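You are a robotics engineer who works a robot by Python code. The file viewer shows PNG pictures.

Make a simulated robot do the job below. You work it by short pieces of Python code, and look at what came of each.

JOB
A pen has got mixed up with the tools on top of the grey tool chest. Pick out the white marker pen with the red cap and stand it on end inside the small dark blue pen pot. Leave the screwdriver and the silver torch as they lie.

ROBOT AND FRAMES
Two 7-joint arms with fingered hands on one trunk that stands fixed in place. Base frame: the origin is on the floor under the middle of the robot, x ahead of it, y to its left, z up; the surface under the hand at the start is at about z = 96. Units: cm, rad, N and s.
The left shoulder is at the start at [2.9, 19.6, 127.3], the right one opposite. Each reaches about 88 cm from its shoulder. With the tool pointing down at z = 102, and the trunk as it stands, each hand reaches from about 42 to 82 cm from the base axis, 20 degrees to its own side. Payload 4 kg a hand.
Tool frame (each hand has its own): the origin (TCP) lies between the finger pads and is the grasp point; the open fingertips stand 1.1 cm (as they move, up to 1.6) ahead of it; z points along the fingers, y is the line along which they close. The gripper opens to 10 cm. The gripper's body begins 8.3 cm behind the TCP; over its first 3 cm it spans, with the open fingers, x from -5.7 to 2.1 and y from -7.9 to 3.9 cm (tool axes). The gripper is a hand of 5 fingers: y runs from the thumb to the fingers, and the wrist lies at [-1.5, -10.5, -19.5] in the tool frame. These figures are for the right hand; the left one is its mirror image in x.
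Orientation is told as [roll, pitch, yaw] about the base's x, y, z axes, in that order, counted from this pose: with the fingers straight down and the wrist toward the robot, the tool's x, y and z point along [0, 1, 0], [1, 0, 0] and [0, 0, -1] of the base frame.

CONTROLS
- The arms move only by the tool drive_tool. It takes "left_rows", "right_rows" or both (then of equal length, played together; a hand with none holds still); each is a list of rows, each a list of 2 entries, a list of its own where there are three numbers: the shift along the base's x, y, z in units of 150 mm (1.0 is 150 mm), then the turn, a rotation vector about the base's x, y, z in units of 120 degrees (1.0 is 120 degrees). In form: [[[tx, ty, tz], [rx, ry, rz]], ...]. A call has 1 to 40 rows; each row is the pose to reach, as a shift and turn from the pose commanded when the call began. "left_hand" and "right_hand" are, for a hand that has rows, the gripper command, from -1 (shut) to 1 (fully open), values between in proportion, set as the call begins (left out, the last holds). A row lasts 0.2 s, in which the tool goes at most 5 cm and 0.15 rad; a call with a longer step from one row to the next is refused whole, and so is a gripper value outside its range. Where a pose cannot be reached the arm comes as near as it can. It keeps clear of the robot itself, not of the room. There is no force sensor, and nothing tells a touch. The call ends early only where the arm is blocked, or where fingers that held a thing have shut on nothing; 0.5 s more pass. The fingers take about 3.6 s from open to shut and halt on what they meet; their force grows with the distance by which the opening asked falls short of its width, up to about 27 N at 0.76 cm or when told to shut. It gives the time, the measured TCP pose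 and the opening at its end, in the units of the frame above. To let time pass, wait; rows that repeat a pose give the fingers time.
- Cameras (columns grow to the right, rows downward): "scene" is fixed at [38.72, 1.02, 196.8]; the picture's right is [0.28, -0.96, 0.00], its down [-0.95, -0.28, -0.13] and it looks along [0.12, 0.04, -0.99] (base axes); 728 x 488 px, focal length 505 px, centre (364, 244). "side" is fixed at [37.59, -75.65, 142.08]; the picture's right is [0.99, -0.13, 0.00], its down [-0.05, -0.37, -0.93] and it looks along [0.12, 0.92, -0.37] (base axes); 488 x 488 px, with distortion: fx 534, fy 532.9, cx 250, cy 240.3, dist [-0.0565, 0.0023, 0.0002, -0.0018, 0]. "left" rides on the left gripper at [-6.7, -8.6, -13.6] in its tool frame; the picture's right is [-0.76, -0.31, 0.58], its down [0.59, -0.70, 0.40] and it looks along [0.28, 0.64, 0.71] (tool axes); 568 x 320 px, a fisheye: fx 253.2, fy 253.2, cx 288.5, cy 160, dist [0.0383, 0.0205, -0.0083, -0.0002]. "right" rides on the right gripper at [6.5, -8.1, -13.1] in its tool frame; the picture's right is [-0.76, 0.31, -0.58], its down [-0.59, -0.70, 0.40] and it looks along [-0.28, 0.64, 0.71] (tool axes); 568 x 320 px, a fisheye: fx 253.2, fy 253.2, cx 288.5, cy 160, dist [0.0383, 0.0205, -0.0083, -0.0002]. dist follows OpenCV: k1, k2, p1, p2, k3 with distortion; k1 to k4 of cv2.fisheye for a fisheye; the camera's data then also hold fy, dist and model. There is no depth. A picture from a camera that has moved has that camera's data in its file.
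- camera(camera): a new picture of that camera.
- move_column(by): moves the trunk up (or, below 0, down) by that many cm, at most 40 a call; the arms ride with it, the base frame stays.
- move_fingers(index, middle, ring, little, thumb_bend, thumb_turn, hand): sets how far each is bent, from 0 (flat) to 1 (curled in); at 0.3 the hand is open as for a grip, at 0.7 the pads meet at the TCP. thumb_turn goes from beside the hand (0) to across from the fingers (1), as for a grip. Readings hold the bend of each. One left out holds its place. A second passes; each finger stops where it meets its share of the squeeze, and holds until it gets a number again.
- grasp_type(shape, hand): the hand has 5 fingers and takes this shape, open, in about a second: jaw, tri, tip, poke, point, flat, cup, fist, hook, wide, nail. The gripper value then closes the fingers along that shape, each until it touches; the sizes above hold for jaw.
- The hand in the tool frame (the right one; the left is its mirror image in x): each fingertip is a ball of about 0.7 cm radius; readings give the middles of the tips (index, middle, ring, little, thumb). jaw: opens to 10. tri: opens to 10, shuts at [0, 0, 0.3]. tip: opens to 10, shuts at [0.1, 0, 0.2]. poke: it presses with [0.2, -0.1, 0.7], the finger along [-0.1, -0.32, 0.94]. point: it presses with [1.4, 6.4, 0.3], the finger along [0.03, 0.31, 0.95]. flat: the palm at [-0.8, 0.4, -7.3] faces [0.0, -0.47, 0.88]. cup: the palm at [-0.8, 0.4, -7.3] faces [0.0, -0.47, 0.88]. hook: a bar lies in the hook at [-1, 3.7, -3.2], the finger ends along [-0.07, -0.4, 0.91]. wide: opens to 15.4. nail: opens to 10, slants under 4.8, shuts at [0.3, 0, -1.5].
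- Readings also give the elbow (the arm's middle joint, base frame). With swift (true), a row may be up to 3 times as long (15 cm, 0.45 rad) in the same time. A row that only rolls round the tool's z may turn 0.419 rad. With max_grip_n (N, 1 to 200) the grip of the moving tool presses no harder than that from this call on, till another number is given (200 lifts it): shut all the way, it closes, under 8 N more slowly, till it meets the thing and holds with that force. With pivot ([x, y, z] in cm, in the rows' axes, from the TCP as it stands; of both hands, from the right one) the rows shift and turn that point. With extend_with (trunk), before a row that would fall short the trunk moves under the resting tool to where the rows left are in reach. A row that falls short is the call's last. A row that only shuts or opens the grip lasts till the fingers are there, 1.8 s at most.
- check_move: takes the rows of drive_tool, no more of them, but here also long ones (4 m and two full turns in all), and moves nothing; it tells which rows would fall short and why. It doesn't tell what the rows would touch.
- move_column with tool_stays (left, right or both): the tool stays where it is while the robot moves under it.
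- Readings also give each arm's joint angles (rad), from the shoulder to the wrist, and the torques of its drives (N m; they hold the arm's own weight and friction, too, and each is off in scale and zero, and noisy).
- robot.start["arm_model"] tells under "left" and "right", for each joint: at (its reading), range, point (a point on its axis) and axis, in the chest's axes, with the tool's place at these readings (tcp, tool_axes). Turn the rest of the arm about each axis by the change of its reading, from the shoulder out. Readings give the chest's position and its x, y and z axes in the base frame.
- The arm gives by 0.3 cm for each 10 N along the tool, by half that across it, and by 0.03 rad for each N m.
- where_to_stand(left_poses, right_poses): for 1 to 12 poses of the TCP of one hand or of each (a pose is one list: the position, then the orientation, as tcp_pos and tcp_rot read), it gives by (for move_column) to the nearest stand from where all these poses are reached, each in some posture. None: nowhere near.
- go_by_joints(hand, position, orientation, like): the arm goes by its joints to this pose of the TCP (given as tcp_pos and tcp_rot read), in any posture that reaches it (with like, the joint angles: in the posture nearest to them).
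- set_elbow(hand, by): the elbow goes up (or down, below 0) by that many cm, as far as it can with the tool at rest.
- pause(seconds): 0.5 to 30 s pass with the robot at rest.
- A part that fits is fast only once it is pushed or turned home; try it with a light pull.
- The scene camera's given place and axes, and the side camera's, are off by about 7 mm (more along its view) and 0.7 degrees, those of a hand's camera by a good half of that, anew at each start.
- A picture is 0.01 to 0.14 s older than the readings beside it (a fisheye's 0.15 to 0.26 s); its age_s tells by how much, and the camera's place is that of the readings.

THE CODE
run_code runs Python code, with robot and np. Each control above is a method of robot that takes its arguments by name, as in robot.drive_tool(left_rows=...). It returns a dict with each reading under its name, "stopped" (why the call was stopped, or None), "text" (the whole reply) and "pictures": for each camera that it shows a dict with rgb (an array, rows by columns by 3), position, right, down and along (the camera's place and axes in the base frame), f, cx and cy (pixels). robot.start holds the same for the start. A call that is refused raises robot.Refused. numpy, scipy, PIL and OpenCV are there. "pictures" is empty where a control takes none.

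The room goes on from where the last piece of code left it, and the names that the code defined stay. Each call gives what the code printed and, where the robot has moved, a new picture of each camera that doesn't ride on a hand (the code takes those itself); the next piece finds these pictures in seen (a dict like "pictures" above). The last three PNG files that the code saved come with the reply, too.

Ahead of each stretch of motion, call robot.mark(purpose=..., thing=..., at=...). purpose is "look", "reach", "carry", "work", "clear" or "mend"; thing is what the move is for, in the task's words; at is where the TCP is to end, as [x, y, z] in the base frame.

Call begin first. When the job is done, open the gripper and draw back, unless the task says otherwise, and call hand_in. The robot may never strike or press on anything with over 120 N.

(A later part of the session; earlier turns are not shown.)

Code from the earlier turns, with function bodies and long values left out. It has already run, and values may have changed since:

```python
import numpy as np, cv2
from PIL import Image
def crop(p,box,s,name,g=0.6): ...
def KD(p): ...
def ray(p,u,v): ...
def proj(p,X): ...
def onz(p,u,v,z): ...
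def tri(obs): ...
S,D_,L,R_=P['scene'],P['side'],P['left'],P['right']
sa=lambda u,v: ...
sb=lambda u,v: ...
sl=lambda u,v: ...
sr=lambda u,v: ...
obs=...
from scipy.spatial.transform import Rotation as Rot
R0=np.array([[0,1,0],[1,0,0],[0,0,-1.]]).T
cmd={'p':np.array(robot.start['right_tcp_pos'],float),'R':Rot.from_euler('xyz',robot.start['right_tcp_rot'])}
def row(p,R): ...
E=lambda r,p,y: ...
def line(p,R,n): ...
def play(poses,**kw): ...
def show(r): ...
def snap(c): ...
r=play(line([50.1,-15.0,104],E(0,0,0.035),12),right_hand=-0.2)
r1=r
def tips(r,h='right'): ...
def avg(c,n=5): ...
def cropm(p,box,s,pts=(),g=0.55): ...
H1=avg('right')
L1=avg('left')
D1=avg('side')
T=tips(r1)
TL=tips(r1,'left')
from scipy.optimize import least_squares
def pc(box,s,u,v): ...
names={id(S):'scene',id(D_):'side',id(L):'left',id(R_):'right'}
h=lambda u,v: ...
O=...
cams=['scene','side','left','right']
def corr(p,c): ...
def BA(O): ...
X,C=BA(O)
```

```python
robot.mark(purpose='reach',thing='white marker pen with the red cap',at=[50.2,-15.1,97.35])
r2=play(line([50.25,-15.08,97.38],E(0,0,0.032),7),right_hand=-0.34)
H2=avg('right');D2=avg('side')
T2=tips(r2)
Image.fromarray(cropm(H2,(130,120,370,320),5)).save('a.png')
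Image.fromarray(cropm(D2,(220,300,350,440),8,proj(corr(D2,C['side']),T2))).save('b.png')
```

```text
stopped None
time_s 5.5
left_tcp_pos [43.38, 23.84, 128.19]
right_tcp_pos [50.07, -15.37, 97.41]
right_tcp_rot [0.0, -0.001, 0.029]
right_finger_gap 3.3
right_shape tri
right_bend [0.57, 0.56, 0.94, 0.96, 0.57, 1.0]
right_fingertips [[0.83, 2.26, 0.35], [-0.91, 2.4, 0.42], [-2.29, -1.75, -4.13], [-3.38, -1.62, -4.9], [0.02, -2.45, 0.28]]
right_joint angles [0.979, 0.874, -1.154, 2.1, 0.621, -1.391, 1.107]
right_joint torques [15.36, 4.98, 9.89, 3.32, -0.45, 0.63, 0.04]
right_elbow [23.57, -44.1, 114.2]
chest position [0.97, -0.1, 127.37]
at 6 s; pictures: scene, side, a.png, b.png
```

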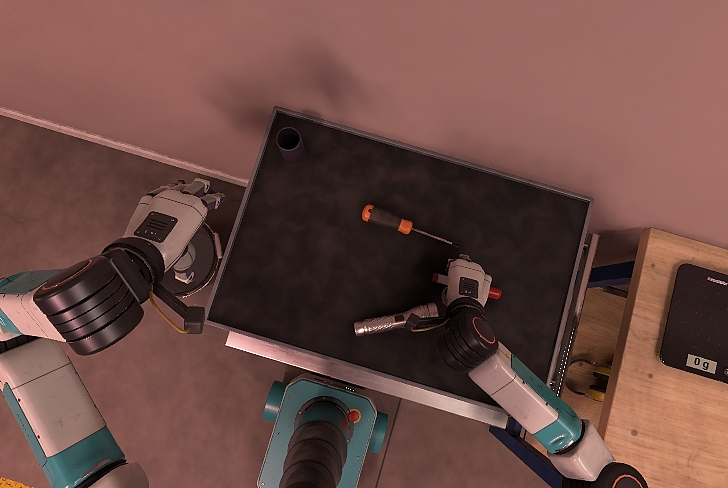

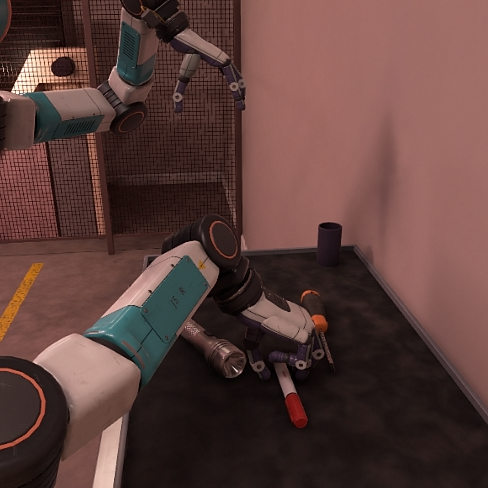

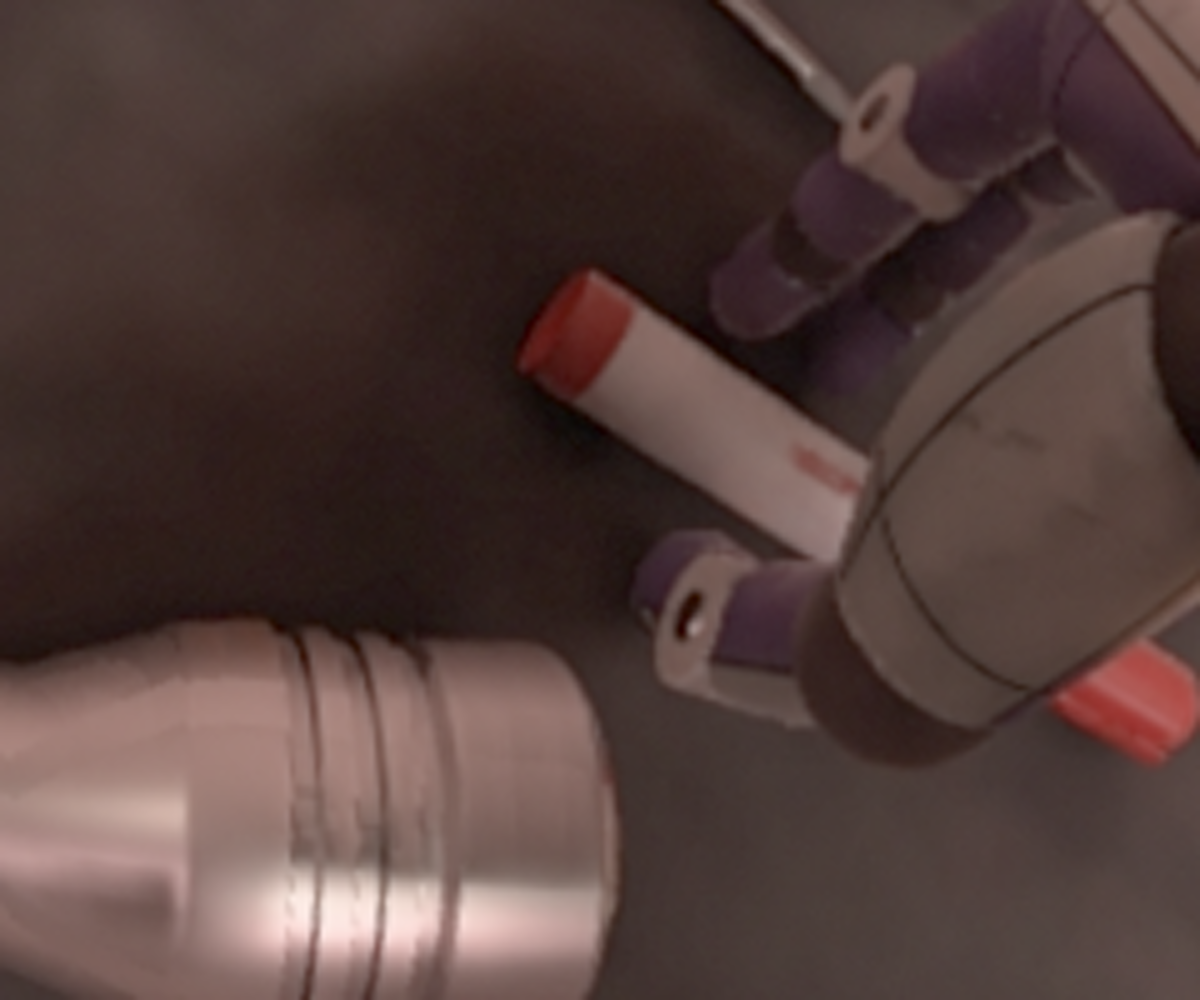

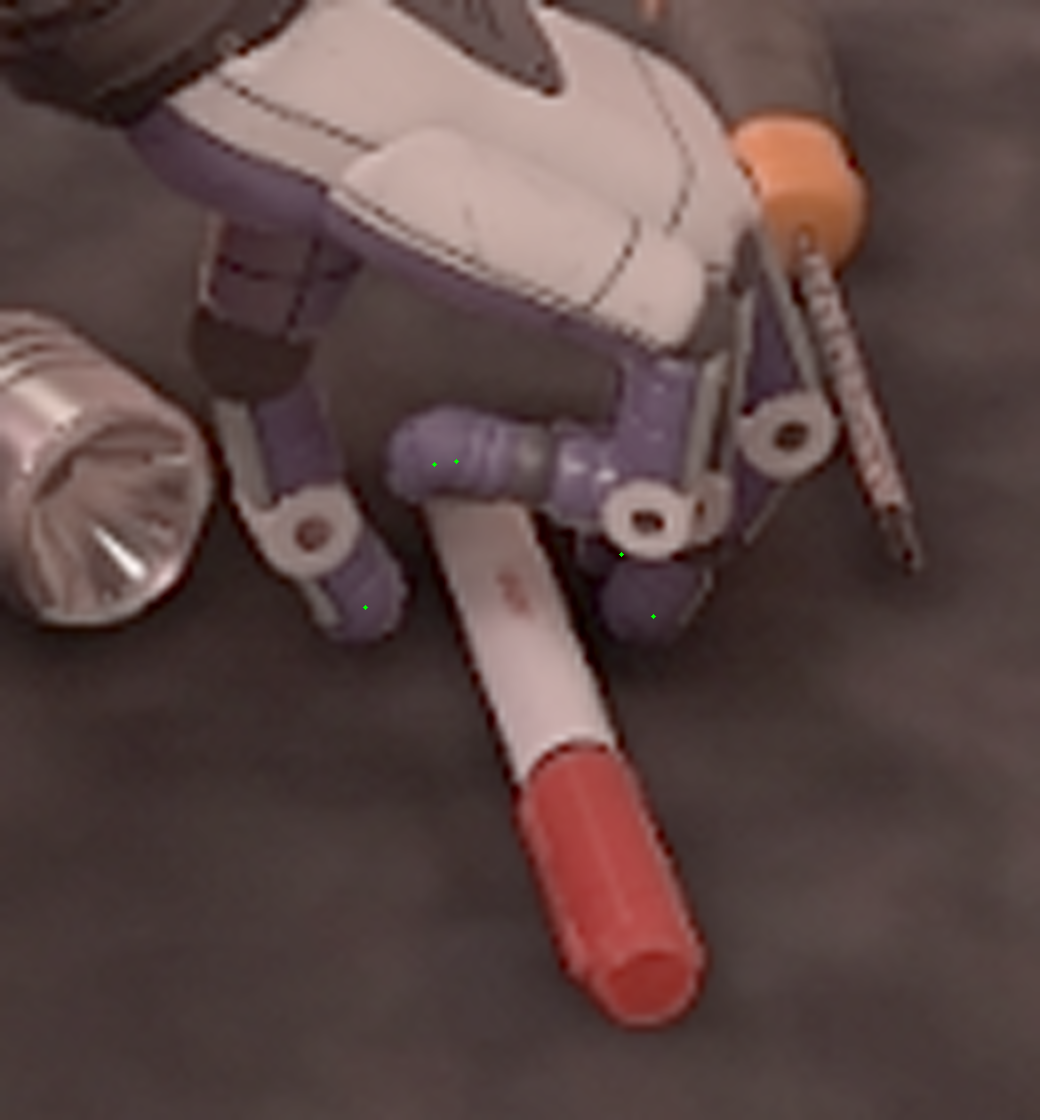

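```python
h2=lambda u,v:pc((130,120),5,u,v)
O+=[('right',H2,'tail',*h2(552,320),0.8),('right',H2,T2[0],*h2(752,297),1.5),('right',H2,T2[1],*h2(845,357),2),('right',H2,'cap',*h2(1172,722),2),
('side',D2,T2[4],*pc((220,300),8,362,603),1),('side',D2,T2[1],*pc((220,300),8,645,603),1)]
X,C=BA(O); print(T2.round(2))
```

```text
cap [ 50.5  -25.49  97.  ] [0.1  0.12 0.14]
corner [74.77 28.89 96.82] [0.29 0.34 0.35]
pot [ 66.76  22.53 103.88] [0.18 0.23 0.21]
potbase [66.66 22.47 96.  ] [0.22 0.27 0.31]
sdtip [ 57.47 -15.02  96.44] [0.09 0.08 0.11]
tail [ 50.05 -11.84  96.72] [0.07 0.07 0.11]
torch [ 43.65 -14.38  98.46] [0.1  0.12 0.16]
rms 0.69 max 2.27
scene [ 0.526 -0.193  0.53   0.004  0.014 -0.002]
side [ 0.394  0.056  0.076 -0.007 -0.005  0.005]
left [ 0.112  0.051  0.071 -0.003  0.002 -0.005]
right [ 9.000e-02  6.900e-02 -1.613e+00  1.000e-03  6.000e-03  5.000e-03]
[[ 52.31 -14.47  97.06]
 [ 52.5  -16.21  96.99]
 [ 48.38 -17.71 101.54]
 [ 48.54 -18.8  102.31]
 [ 47.62 -15.42  97.13]]
at 6 s; pictures: none, as the robot has not moved
```

```python
robot.mark(purpose='reach',thing='white marker pen with the red cap',at=[50.2,-15.2,97.05])
g=np.array([50.3,-15.0,97.03]);Rg=E(0,0,0.032)
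r3=play([(g,Rg)]*5,right_hand=-1,max_grip_n=12)
H3=avg('right');D3=avg('side')
T3=tips(r3)
Image.fromarray(cropm(H3,(130,120,370,320),5)).save('a.png')
Image.fromarray(cropm(D3,(220,300,350,440),8,proj(corr(D3,C['side']),T3))).save('b.png')
```

```text
stopped None
time_s 7.0
left_tcp_pos [43.36, 23.85, 128.19]
right_tcp_pos [50.04, -15.13, 97.14]
right_tcp_rot [0.0, -0.001, 0.029]
right_finger_gap 1.65
right_shape tri
right_bend [0.68, 0.66, 0.94, 0.96, 0.61, 1.0]
right_fingertips [[0.94, 1.02, 0.3], [-0.87, 1.19, 0.39], [-2.29, -1.75, -4.13], [-3.38, -1.62, -4.9], [-0.04, -1.88, 0.3]]
right_joint angles [0.976, 0.871, -1.154, 2.096, 0.62, -1.389, 1.107]
right_joint torques [13.71, 3.88, 8.15, 2.9, -0.44, 0.56, 0.13]
right_elbow [23.12, -43.81, 114.11]
chest position [0.94, -0.09, 127.37]
at 7 s; pictures: scene, side, a.png, b.png
```

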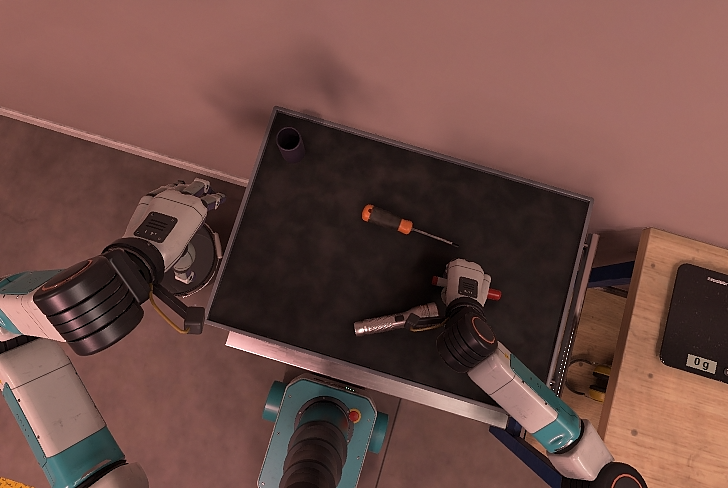

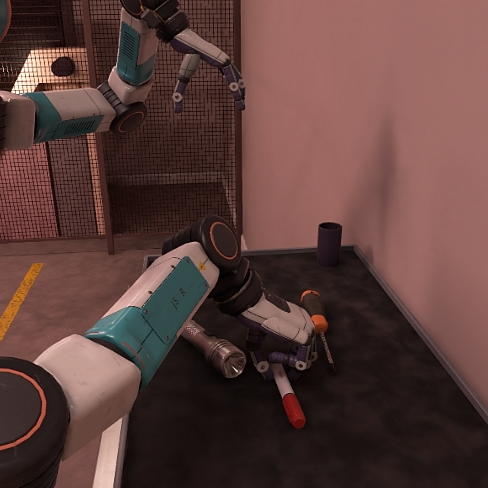

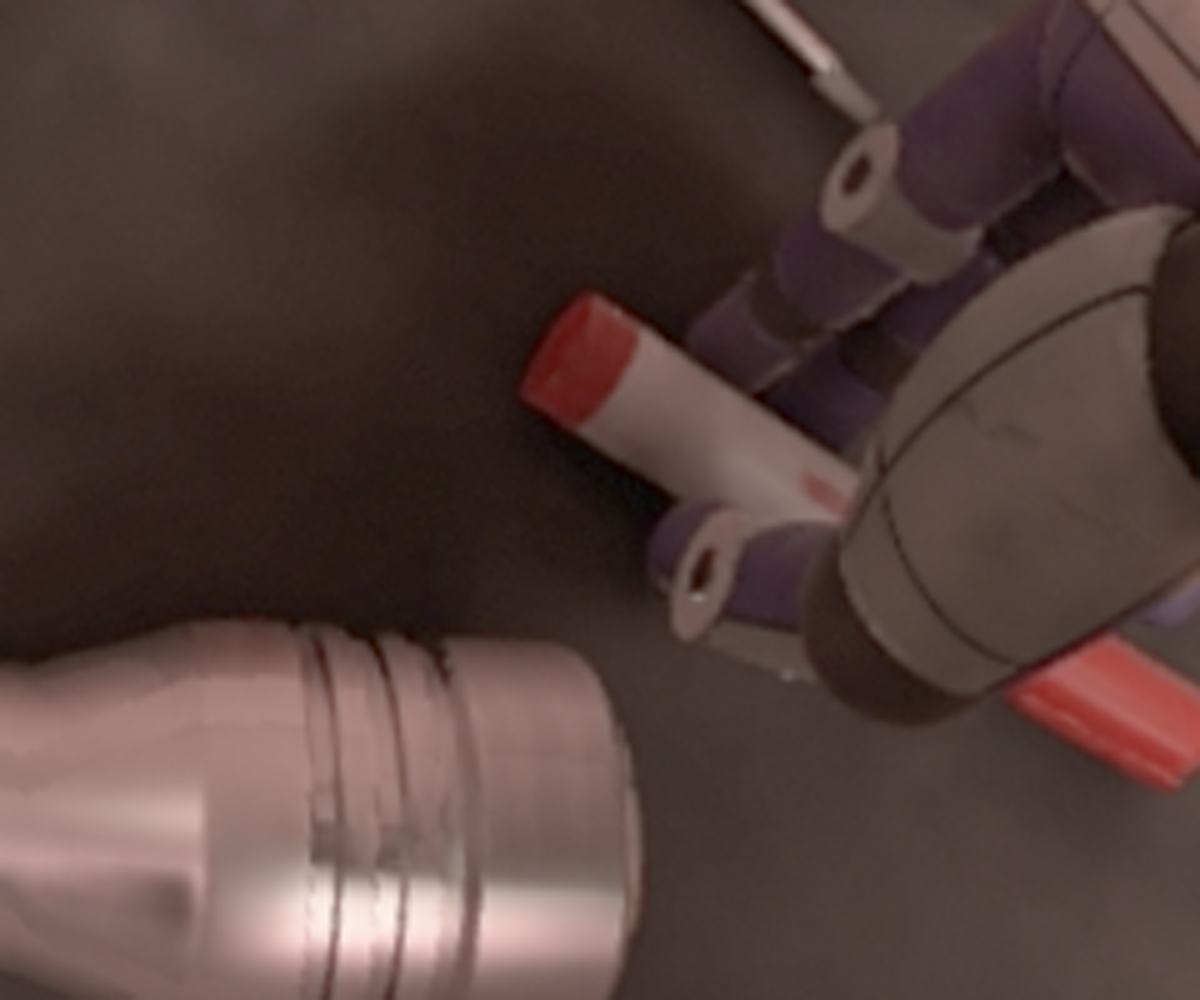

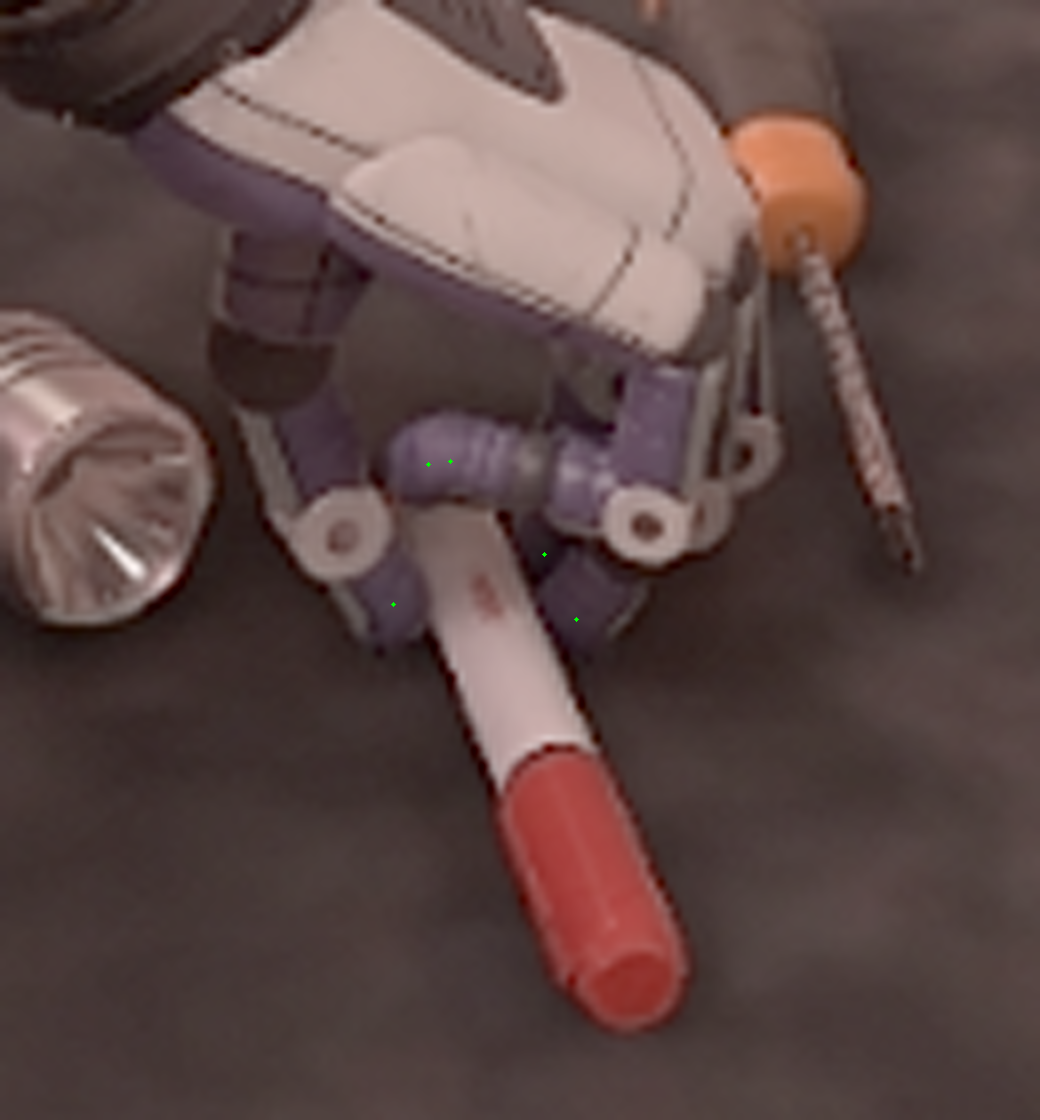

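```python
robot.mark(purpose='carry',thing='white marker pen with the red cap',at=[66.9,22.2,117])
r4=play(line([50.5,-14.8,105],Rg,7))
H4=avg('right');D4=avg('side')
Image.fromarray(cropm(H4,(150,120,390,320),4)).save('a.png')
Image.fromarray(cropm(D4,(220,270,350,410),6)).save('b.png')
```

```text
stopped None
time_s 8.8
left_tcp_pos [43.39, 23.84, 128.19]
right_tcp_pos [50.44, -14.87, 105.12]
right_tcp_rot [0.0, -0.001, 0.029]
right_finger_gap 1.31
right_shape tri
right_bend [0.67, 0.67, 1.0, 1.0, 0.64, 1.0]
right_fingertips [[0.93, 1.2, 0.32], [-0.97, 1.09, 0.38], [-2.31, -1.91, -5.47], [-3.19, -1.8, -6.28], [0.03, -1.48, 0.36]]
right_joint angles [1.103, 0.855, -1.061, 2.138, 0.777, -1.541, 1.07]
right_joint torques [16.75, 2.62, 8.99, 2.6, -0.4, 0.59, 0.08]
right_elbow [24.82, -43.54, 117.08]
chest position [0.97, -0.09, 127.37]
at 9 s; pictures: scene, side, a.png, b.png
```

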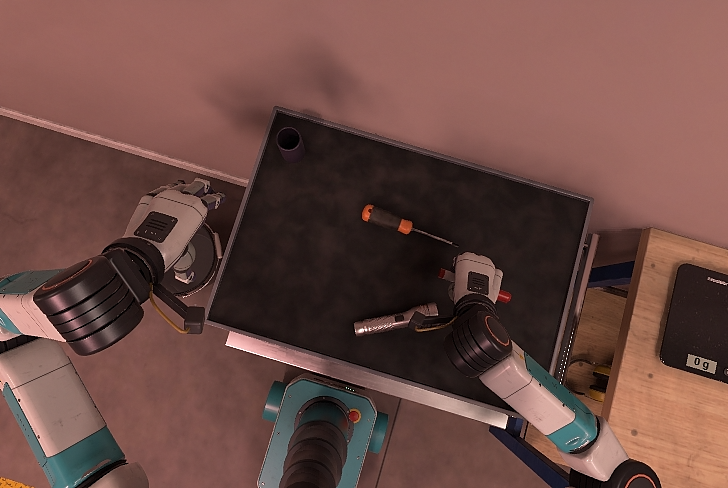

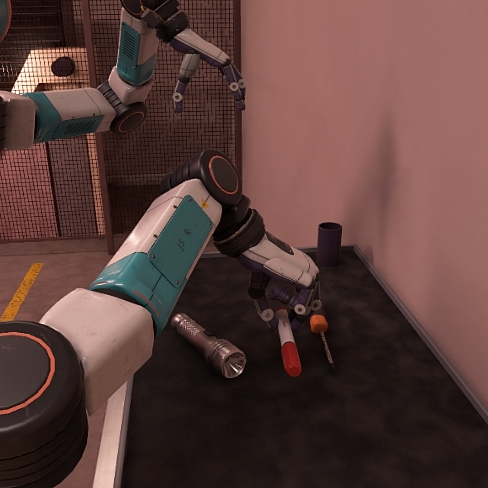

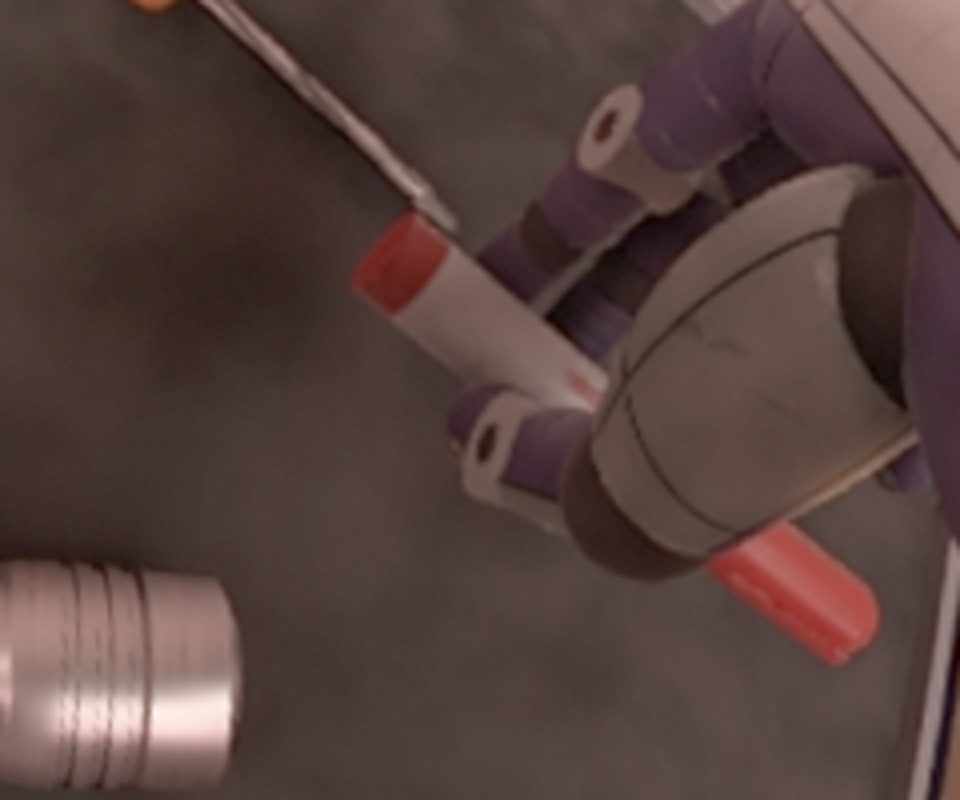

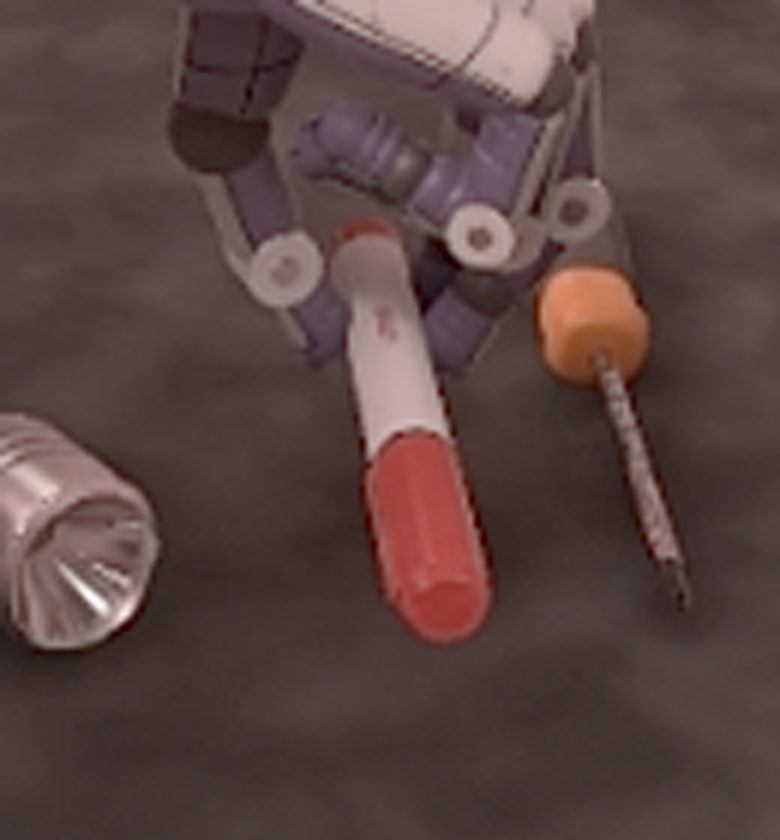

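```python
def Rt(r): return Rot.from_euler('xyz',r['right_tcp_rot']).as_matrix()@R0
def totool(r,Xb): return (np.array(Xb)-r['right_tcp_pos'])@Rt(r)
Hc,Dc,Sc=corr(H4,C['right']),corr(D4,C['side']),corr(S,C['scene'])
a=tri([(Hc,*pc((150,120),4,382,248)),(Dc,*pc((220,270),6,366,254)),(Sc,439,272)])
b=tri([(Hc,*pc((150,120),4,855,630)),(Dc,*pc((220,270),6,446,607)),(Sc,510,298.5)])
print(a,b); ta,tb=totool(r4,a[0]),totool(r4,b[0]); print(ta,tb,np.linalg.norm(ta-tb))
def upright(Rn,ta,tb):
    d=Rn.as_matrix()@R0@(tb-ta); d/=np.linalg.norm(d)
    ax=np.cross(d,[0,0,-1.]); return Rot.from_rotvec(ax/np.linalg.norm(ax)*np.arcsin(np.linalg.norm(ax)))*Rn
Rp=upright(E(np.pi/2,0,-0.15),ta,tb); pot=np.array([66.73,22.52,103.9])
pp=pot+[0,0,3]-Rp.as_matrix()@R0@tb
print(Rp.as_euler('xyz'),pp)
n=20; path=line(pp,Rp,n)
z0=cmd['p'][2]
for i,(p,R) in enumerate(path):
    t=min(1,(i+1)/n/0.65); p[2]=z0+(pp[2]-z0)*t*t*(3-2*t)
    print(p.round(1),(p+R.as_matrix()@R0@tb).round(1),(p+R.as_matrix()@R0@[6.5,-8.1,-13.1]).round(1))
print(robot.check_move(right_rows=[row(*q) for q in path]+[row(pp-[0,0,10.5],Rp)])['text'])
```

```text
(array([ 50.37, -11.67, 104.73]), [0.04, 0.03, 0.01]) (array([ 49.44, -25.25, 104.6 ]), [0.08, 0.04, 0.08])
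[3.20068421 0.02242641 0.39002262] [-10.34663958  -1.30107669   0.51869918] 13.61242814489759
[ 1.56129831 -0.0973814  -0.14953717] [ 66.95264861  22.06130602 117.32855826]
[ 50.6 -14.5 105.2] [ 49.6 -24.9 104.6] [ 42.3  -8.4 118.4]
[ 51.  -13.8 105.8] [ 50.  -24.1 104.8] [ 42.6  -8.1 119.1]
[ 51.5 -12.6 106.7] [ 50.5 -22.8 105.2] [ 43.1  -7.5 120.2]
[ 52.2 -11.  107.8] [ 51.2 -21.1 105.6] [ 43.7  -6.8 121.6]
[ 53.1  -9.  109.1] [ 52. -19. 106.] [ 44.5  -6.  123.1]
[ 54.1  -6.8 110.5] [ 53.  -16.5 106.5] [ 45.3  -5.1 124.6]
[ 55.1  -4.4 111.9] [ 54.1 -13.6 107. ] [ 46.2  -4.1 126. ]
[ 56.3  -1.8 113.3] [ 55.3 -10.4 107.4] [ 47.2  -3.  127.3]
[ 57.5   0.9 114.5] [ 56.5  -7.  107.7] [ 48.3  -1.8 128.2]
[ 58.7   3.6 115.7] [ 57.8  -3.4 108. ] [ 49.3  -0.6 128.8]
[ 60.    6.4 116.5] [ 59.1   0.3 108.1] [ 50.3   0.8 129. ]
[ 61.2   9.1 117.1] [ 60.4   4.1 108. ] [ 51.4   2.1 128.7]
[ 62.3  11.7 117.3] [ 61.6   7.7 107.7] [ 52.4   3.5 128. ]
[ 63.4  14.1 117.3] [ 62.8  11.1 107.3] [ 53.3   5.  127. ]
[ 64.4  16.3 117.3] [ 63.9  14.2 107.1] [ 54.1   6.4 126. ]
[ 65.2  18.2 117.3] [ 64.8  17.  107. ] [ 54.9   7.7 125.1]
[ 66.   19.8 117.3] [ 65.6  19.3 106.9] [ 55.5   8.8 124.3]
[ 66.5  21.  117.3] [ 66.2  21.  106.9] [ 56.    9.7 123.7]
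[ 66.8  21.8 117.3] [ 66.6  22.1 106.9] [ 56.3  10.3 123.3]
[ 67.   22.1 117.3] [ 66.7  22.5 106.9] [ 56.4  10.5 123.1]
every row is in reach
right fingertips at the last pose, as now bent (base frame): [[67.9, 22.1, 107.9], [68.0, 22.2, 106.1], [64.3, 16.8, 104.5], [64.4, 15.9, 103.6], [65.3, 22.5, 106.7]]
at 9 s; pictures: scene, side
```

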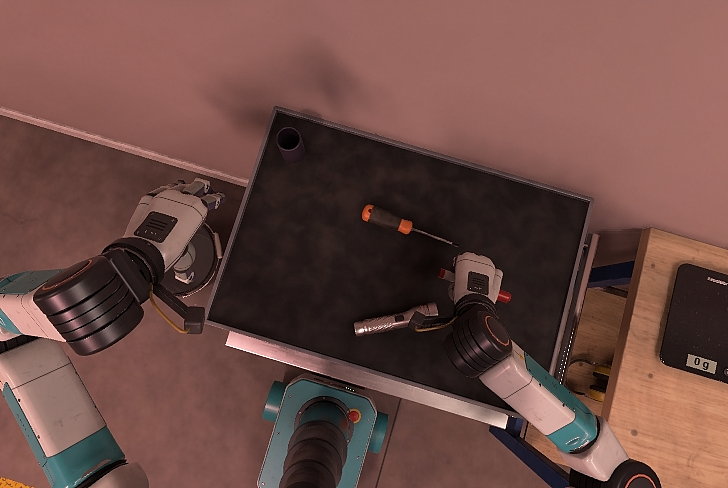

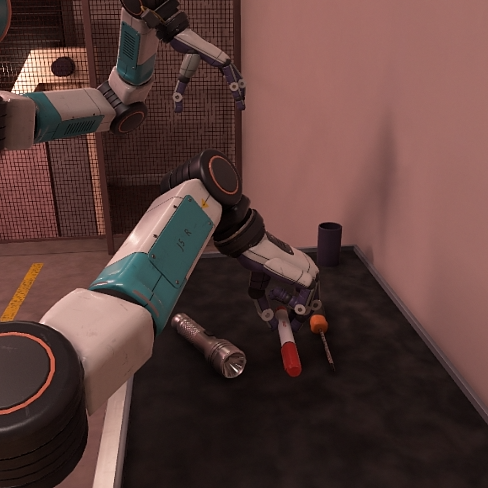

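```python
Rp=upright(E(np.pi/2,0,-0.38),ta,tb)
w=Rp.as_matrix()@R0@[-1.5,-10.5,-19.5]; ax=np.cross(w,[0,0,1.]); ax/=np.linalg.norm(ax)
Rp=Rot.from_rotvec(ax*0.06)*Rp
M=Rp.as_matrix()@R0; d=M@(tb-ta); d/=np.linalg.norm(d)
mid=pot-[0,0,3.0]
pp=mid+d*(6.0/d[2])-M@tb
print(Rp.as_euler('xyz'),pp,d,'wrist',pp+M@[-1.5,-10.5,-19.5],'cam',pp+M@[6.5,-8.1,-13.1])
n=20; path=line(pp,Rp,n); z0=cmd['p'][2]
for i,(p,R) in enumerate(path):
    t=min(1,(i+1)/n/0.65); p[2]=z0+(pp[2]-z0)*t*t*(3-2*t)
ck=robot.check_move(right_rows=[row(*q) for q in path]+[row(pp+d*10.3,Rp)])['text']; print(ck)
if ck.startswith('every row'):
    robot.mark(purpose='carry',thing='white marker pen with the red cap',at=[float(v) for v in pp.round(1)])
    r5=play(path)
    H5=avg('right');D5=avg('side');L5=avg('left');S5=avg('scene')
    Image.fromarray(cropm(H5,(200,120,460,320),4)).save('a.png')
    Image.fromarray(np.hstack([cropm(D5,(290,130,370,280),7),cropm(S5,(240,70,340,220),7)])).save('b.png')
    Image.fromarray(cropm(L5,(265,60,375,180),8)).save('c.png')
```

```text
[ 1.50814146 -0.0692016  -0.3751133 ] [ 67.59351207  22.66148025 117.32398661] [-0.04568142 -0.03884443 -0.99820054] wrist [ 50.70000271   8.29636922 116.32252439] cam [ 54.96360247  14.02066598 124.05389837]
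every row is in reach
right fingertips at the last pose, as now bent (base frame): [[68.1, 22.1, 108.0], [68.1, 22.1, 106.2], [63.2, 17.6, 105.0], [63.1, 16.7, 104.2], [65.6, 23.0, 107.0]]
stopped None
time_s 13.9
left_tcp_pos [43.39, 23.84, 128.19]
right_tcp_pos [67.36, 22.56, 117.27]
right_tcp_rot [1.505, -0.073, -0.375]
right_finger_gap 1.27
right_shape tri
right_bend [0.67, 0.68, 1.0, 1.0, 0.64, 1.0]
right_fingertips [[0.79, 1.22, 0.3], [-0.84, 0.98, 0.19], [-2.31, -1.91, -5.47], [-3.19, -1.8, -6.28], [0.06, -1.57, 0.29]]
right_joint angles [0.897, -0.084, -0.82, 1.307, -0.169, -0.52, 2.171]
right_joint torques [20.21, -6.23, 6.55, 7.53, -0.28, 1.07, 0.0]
right_elbow [30.1, -14.4, 106.94]
chest position [0.97, -0.09, 127.36]
at 14 s; pictures: scene, side, a.png, b.png, c.png
```

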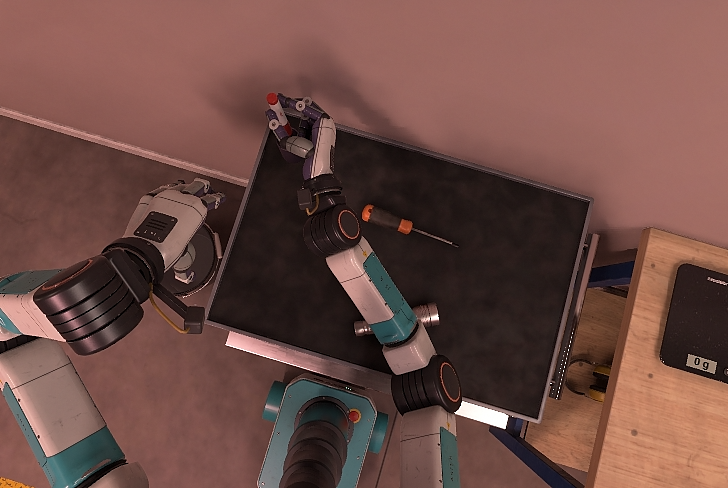

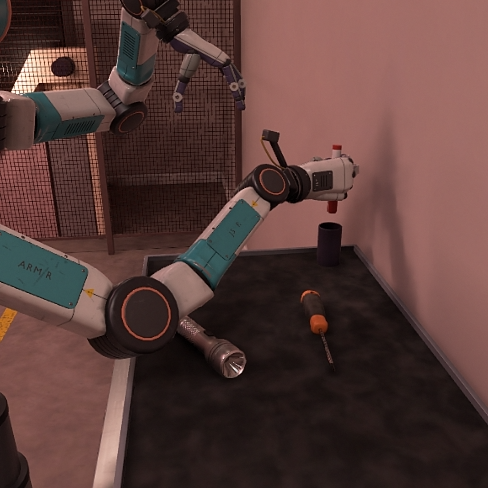

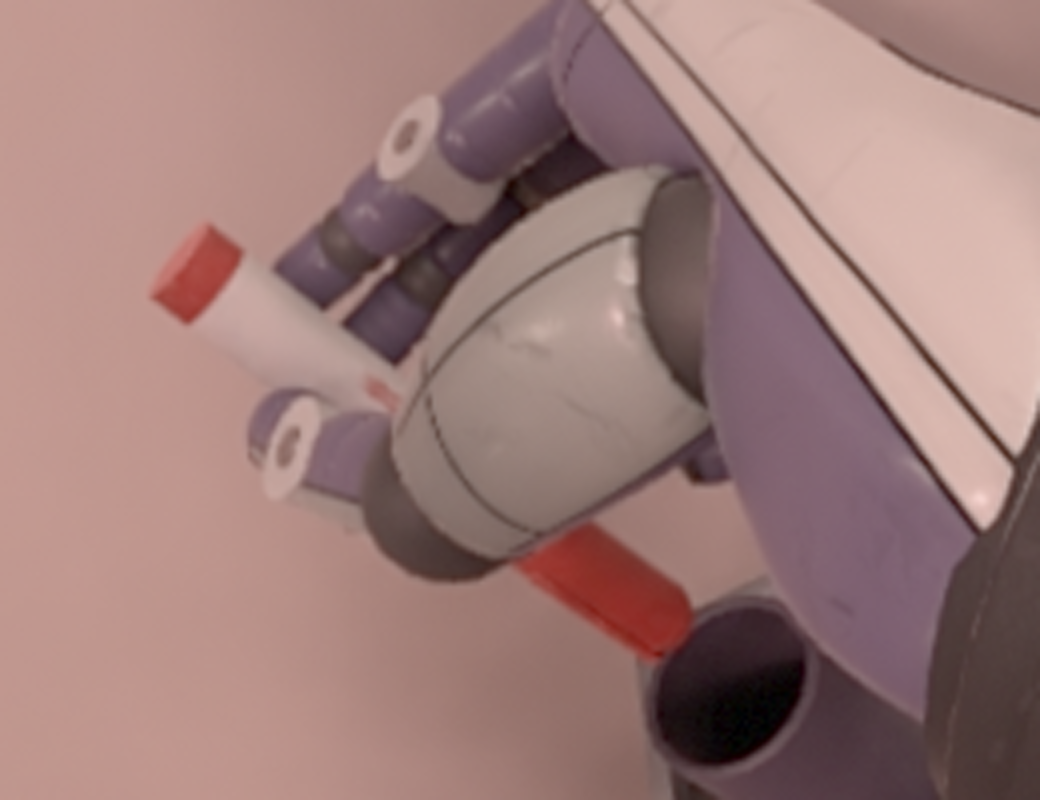

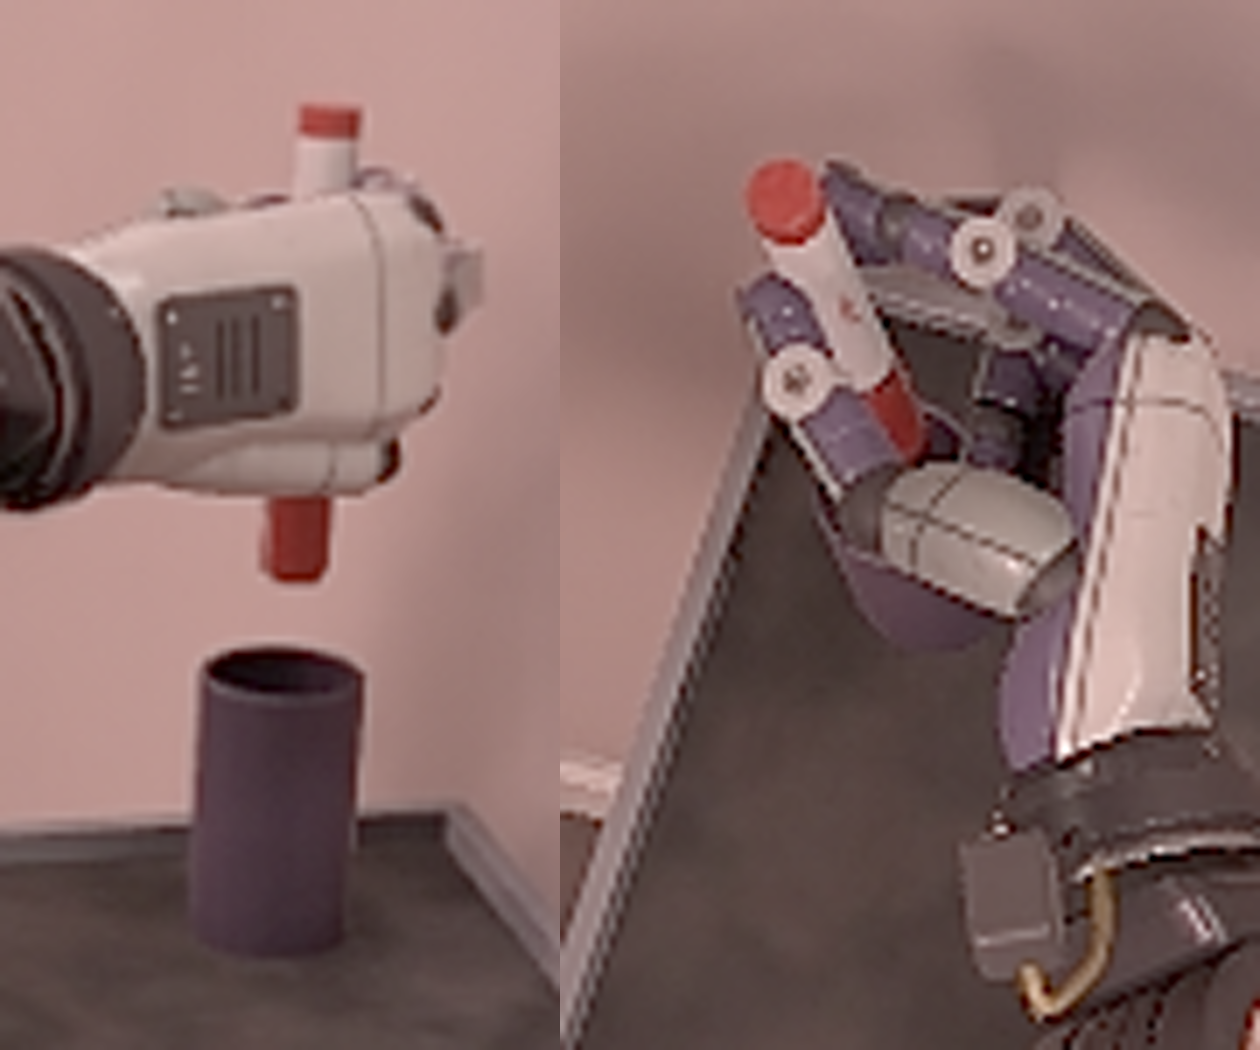

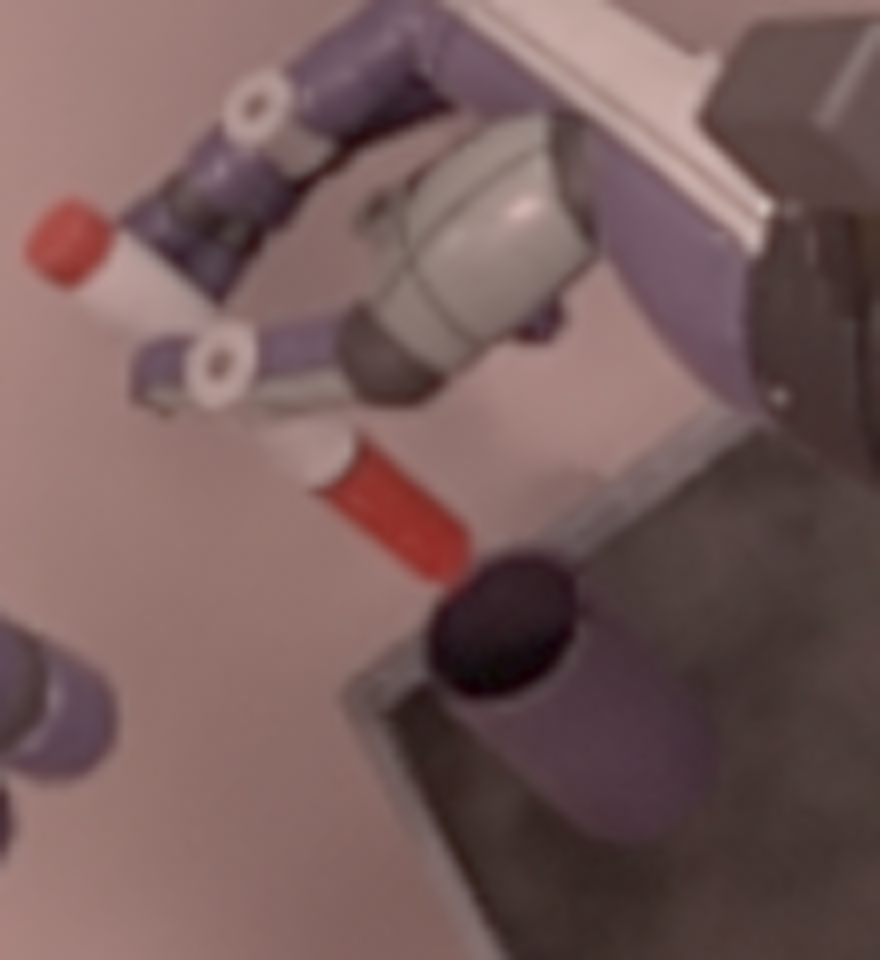

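```python
h5=lambda u,v:pc((200,120),4,u,v); d5=lambda u,v:pc((290,130),7,u,v); s5=lambda u,v:pc((240,70),7,u-560,v); l5=lambda u,v:pc((265,60),8,u,v)
O5=O+[('right',H5,'pot',*h5(730,688),.6),('right',H5,'t5',*h5(181,261),.8),('right',H5,'c5',*h5(667,629),1),
('side',D5,'t5',*d5(331,107),.6),('side',D5,'c5',*d5(298,574),.6),('side',D5,'pot',*d5(283,674),.5),
('scene',S5,'t5',*s5(783,193),.6),('left',L5,'t5',*l5(60,235),.6),('left',L5,'c5',*l5(445,557),.8)]
X,C=BA(O5)
ta5,tb5=totool(r5,X['t5']),totool(r5,X['c5']); print(ta5,tb5,np.linalg.norm(ta5-tb5))
am=robot.start['arm_model']['right']
def fk(q,r):
    Rm=np.eye(3);t=np.zeros(3);pts=[]
    for i in range(7):
        p=np.array(am['point'][i]);a=np.array(am['axis'][i]);pts.append(Rm@p+t)
        Q=Rot.from_rotvec(a/np.linalg.norm(a)*(q[i]-am['at'][i])).as_matrix()
        t=t+Rm@(p-Q@p);Rm=Rm@Q
    pts.append(Rm@np.array(am['tcp'])+t); A=np.array(r['chest axes']).T
    return np.array(pts)@A.T+r['chest position'],A@Rm@np.array(am['tool_axes']).T
q5=np.array(r5['right_joint angles']);pts,M5=fk(q5,r5);print(pts.round(1))
for dz,ez in[(0,113),(0,117),(0,120),(10.3,103),(10.3,108),(10.3,113)]:
    def f(q):
        p,M=fk(q,r5);return np.r_[p[7]-pts[7]+[0,0,dz],20*Rot.from_matrix(M@M5.T).as_rotvec(),p[3][2]-ez]
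    s=least_squares(f,q5);print(dz,ez,s.x.round(2),fk(s.x,r5)[0][[3,5]].round(1).tolist(),round(s.cost,3))
```

```text
c5 [ 66.96  22.4  107.  ] [0.17 0.15 0.18]
cap [ 50.52 -25.47  96.99] [0.1  0.11 0.14]
corner [74.71 28.86 96.87] [0.26 0.25 0.33]
pot [ 66.74  22.5  103.94] [0.14 0.12 0.16]
potbase [66.63 22.45 96.05] [0.2  0.21 0.29]
sdtip [ 57.47 -15.01  96.45] [0.09 0.08 0.11]
t5 [ 67.47  23.26 120.38] [0.16 0.13 0.09]
tail [ 50.06 -11.85  96.74] [0.07 0.06 0.1 ]
torch [ 43.66 -14.38  98.46] [0.1  0.12 0.16]
rms 0.66 max 2.29
scene [ 0.313 -0.246  0.496  0.003  0.016 -0.003]
side [ 0.46   0.083  0.104 -0.006 -0.006  0.004]
left [ 0.186 -0.017  0.089 -0.003  0.001 -0.004]
right [ 0.127  0.081 -1.516  0.002  0.004  0.005]
[3.15539324 0.07316746 0.48930137] [-10.21781765  -1.05715635   0.37877376] 13.421349328472546
[[  2.9 -12.6 127.3]
 [  2.9 -19.7 127.3]
 [ 10.7 -18.8 120.7]
 [ 30.2 -14.6 106.9]
 [ 38.   -7.6 108.4]
 [ 50.5   8.  116.4]
 [ 55.2  10.9 116.3]
 [ 67.4  22.4 117.4]]
0 113 [ 1.14  0.07 -1.22  1.31 -0.28 -0.59  2.75] [[34.2, -19.1, 113.0], [50.5, 8.0, 116.4]] 0.0
0 117 [ 1.28  0.1  -1.44  1.31 -0.3  -0.64  3.01] [[35.8, -20.2, 117.0], [50.5, 8.0, 116.4]] 0.0
0 120 [ 1.39  0.11 -1.59  1.31 -0.3  -0.67  3.19] [[36.6, -20.4, 120.0], [50.5, 8.0, 116.4]] 0.0
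10.3 103 [ 0.72 -0.16 -0.71  1.13 -0.41 -0.27  2.21] [[26.1, -12.3, 103.0], [50.5, 8.0, 106.1]] 0.0
10.3 108 [ 0.97  0.01 -1.21  1.13 -0.68 -0.45  3.02] [[31.3, -17.3, 108.0], [50.5, 8.0, 106.1]] 0.0
10.3 113 [ 1.17  0.05 -1.55  1.13 -0.66 -0.59  3.36] [[34.2, -18.5, 113.0], [50.5, 8.0, 106.1]] 0.0
at 14 s; pictures: none, as the robot has not moved
```

```python
end=cmd['p']+[-0.3,-0.1,-10.0]
robot.mark(purpose='carry',thing='white marker pen with the red cap',at=[float(v) for v in end.round(1)])
r=robot.set_elbow(hand='right',by=5); show(r)
path=line(cmd['p']+0.6*(end-cmd['p']),cmd['R'],7)
ck=robot.check_move(right_rows=[row(*q) for q in path]+[row(end,cmd['R'])])['text']; print(ck)
if ck.startswith('every row') and np.linalg.norm(np.array(r['right_tcp_pos'])+Rt(r)@tb5-X['c5'])<0.5 and r['right_finger_gap']>1.1:
    r6=play(path)
    print('tip',np.array(r6['right_tcp_pos'])+Rt(r6)@tb5)
def views():
    H=avg('right');D=avg('side');Lf=avg('left');Sn=avg('scene')
    Image.fromarray(cropm(H,(200,120,460,320),4)).save('a.png')
    Image.fromarray(np.hstack([cropm(D,(290,130,370,280),6),cropm(Sn,(240,70,340,220),6),cropm(Lf,(275,45,385,195),6)])).save('b.png')
    return H,D,Lf,Sn
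V6=views()
```

```text
stopped None
time_s 14.9
left_tcp_pos [43.4, 23.83, 128.18]
right_tcp_pos [67.36, 22.57, 117.27]
right_tcp_rot [1.508, -0.07, -0.378]
right_finger_gap 1.27
right_shape tri
right_bend [0.67, 0.68, 1.0, 1.0, 0.64, 1.0]
right_fingertips [[0.79, 1.22, 0.3], [-0.84, 0.98, 0.19], [-2.31, -1.91, -5.47], [-3.19, -1.8, -6.28], [0.06, -1.57, 0.29]]
right_joint angles [1.089, 0.044, -1.14, 1.307, -0.267, -0.578, 2.648]
right_joint torques [21.54, -2.79, 7.93, 6.47, -0.28, 0.62, -0.04]
right_elbow [33.89, -18.51, 111.47]
chest position [0.9, -0.04, 127.17]
every row is in reach
right fingertips at the last pose, as now bent (base frame): [[68.3, 22.4, 108.2], [68.2, 22.3, 106.5], [63.4, 17.9, 105.3], [63.3, 17.0, 104.5], [65.7, 23.3, 107.2]]
stopped None
time_s 16.7
left_tcp_pos [43.41, 23.85, 128.21]
right_tcp_pos [67.33, 22.45, 111.38]
right_tcp_rot [1.503, -0.071, -0.377]
right_finger_gap 1.27
right_shape tri
right_bend [0.67, 0.68, 1.0, 1.0, 0.64, 1.0]
right_fingertips [[0.79, 1.22, 0.3], [-0.84, 0.98, 0.19], [-2.31, -1.91, -5.47], [-3.19, -1.8, -6.28], [0.06, -1.57, 0.29]]
right_joint angles [0.934, -0.003, -1.045, 1.23, -0.443, -0.461, 2.644]
right_joint torques [20.04, -4.45, 7.63, 6.75, -0.39, 0.76, -0.03]
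right_elbow [30.63, -17.02, 107.19]
chest position [0.95, -0.01, 127.44]
tip [ 66.90795357  22.27906885 101.1107495 ]
at 17 s; pictures: scene, side, a.png, b.png
```

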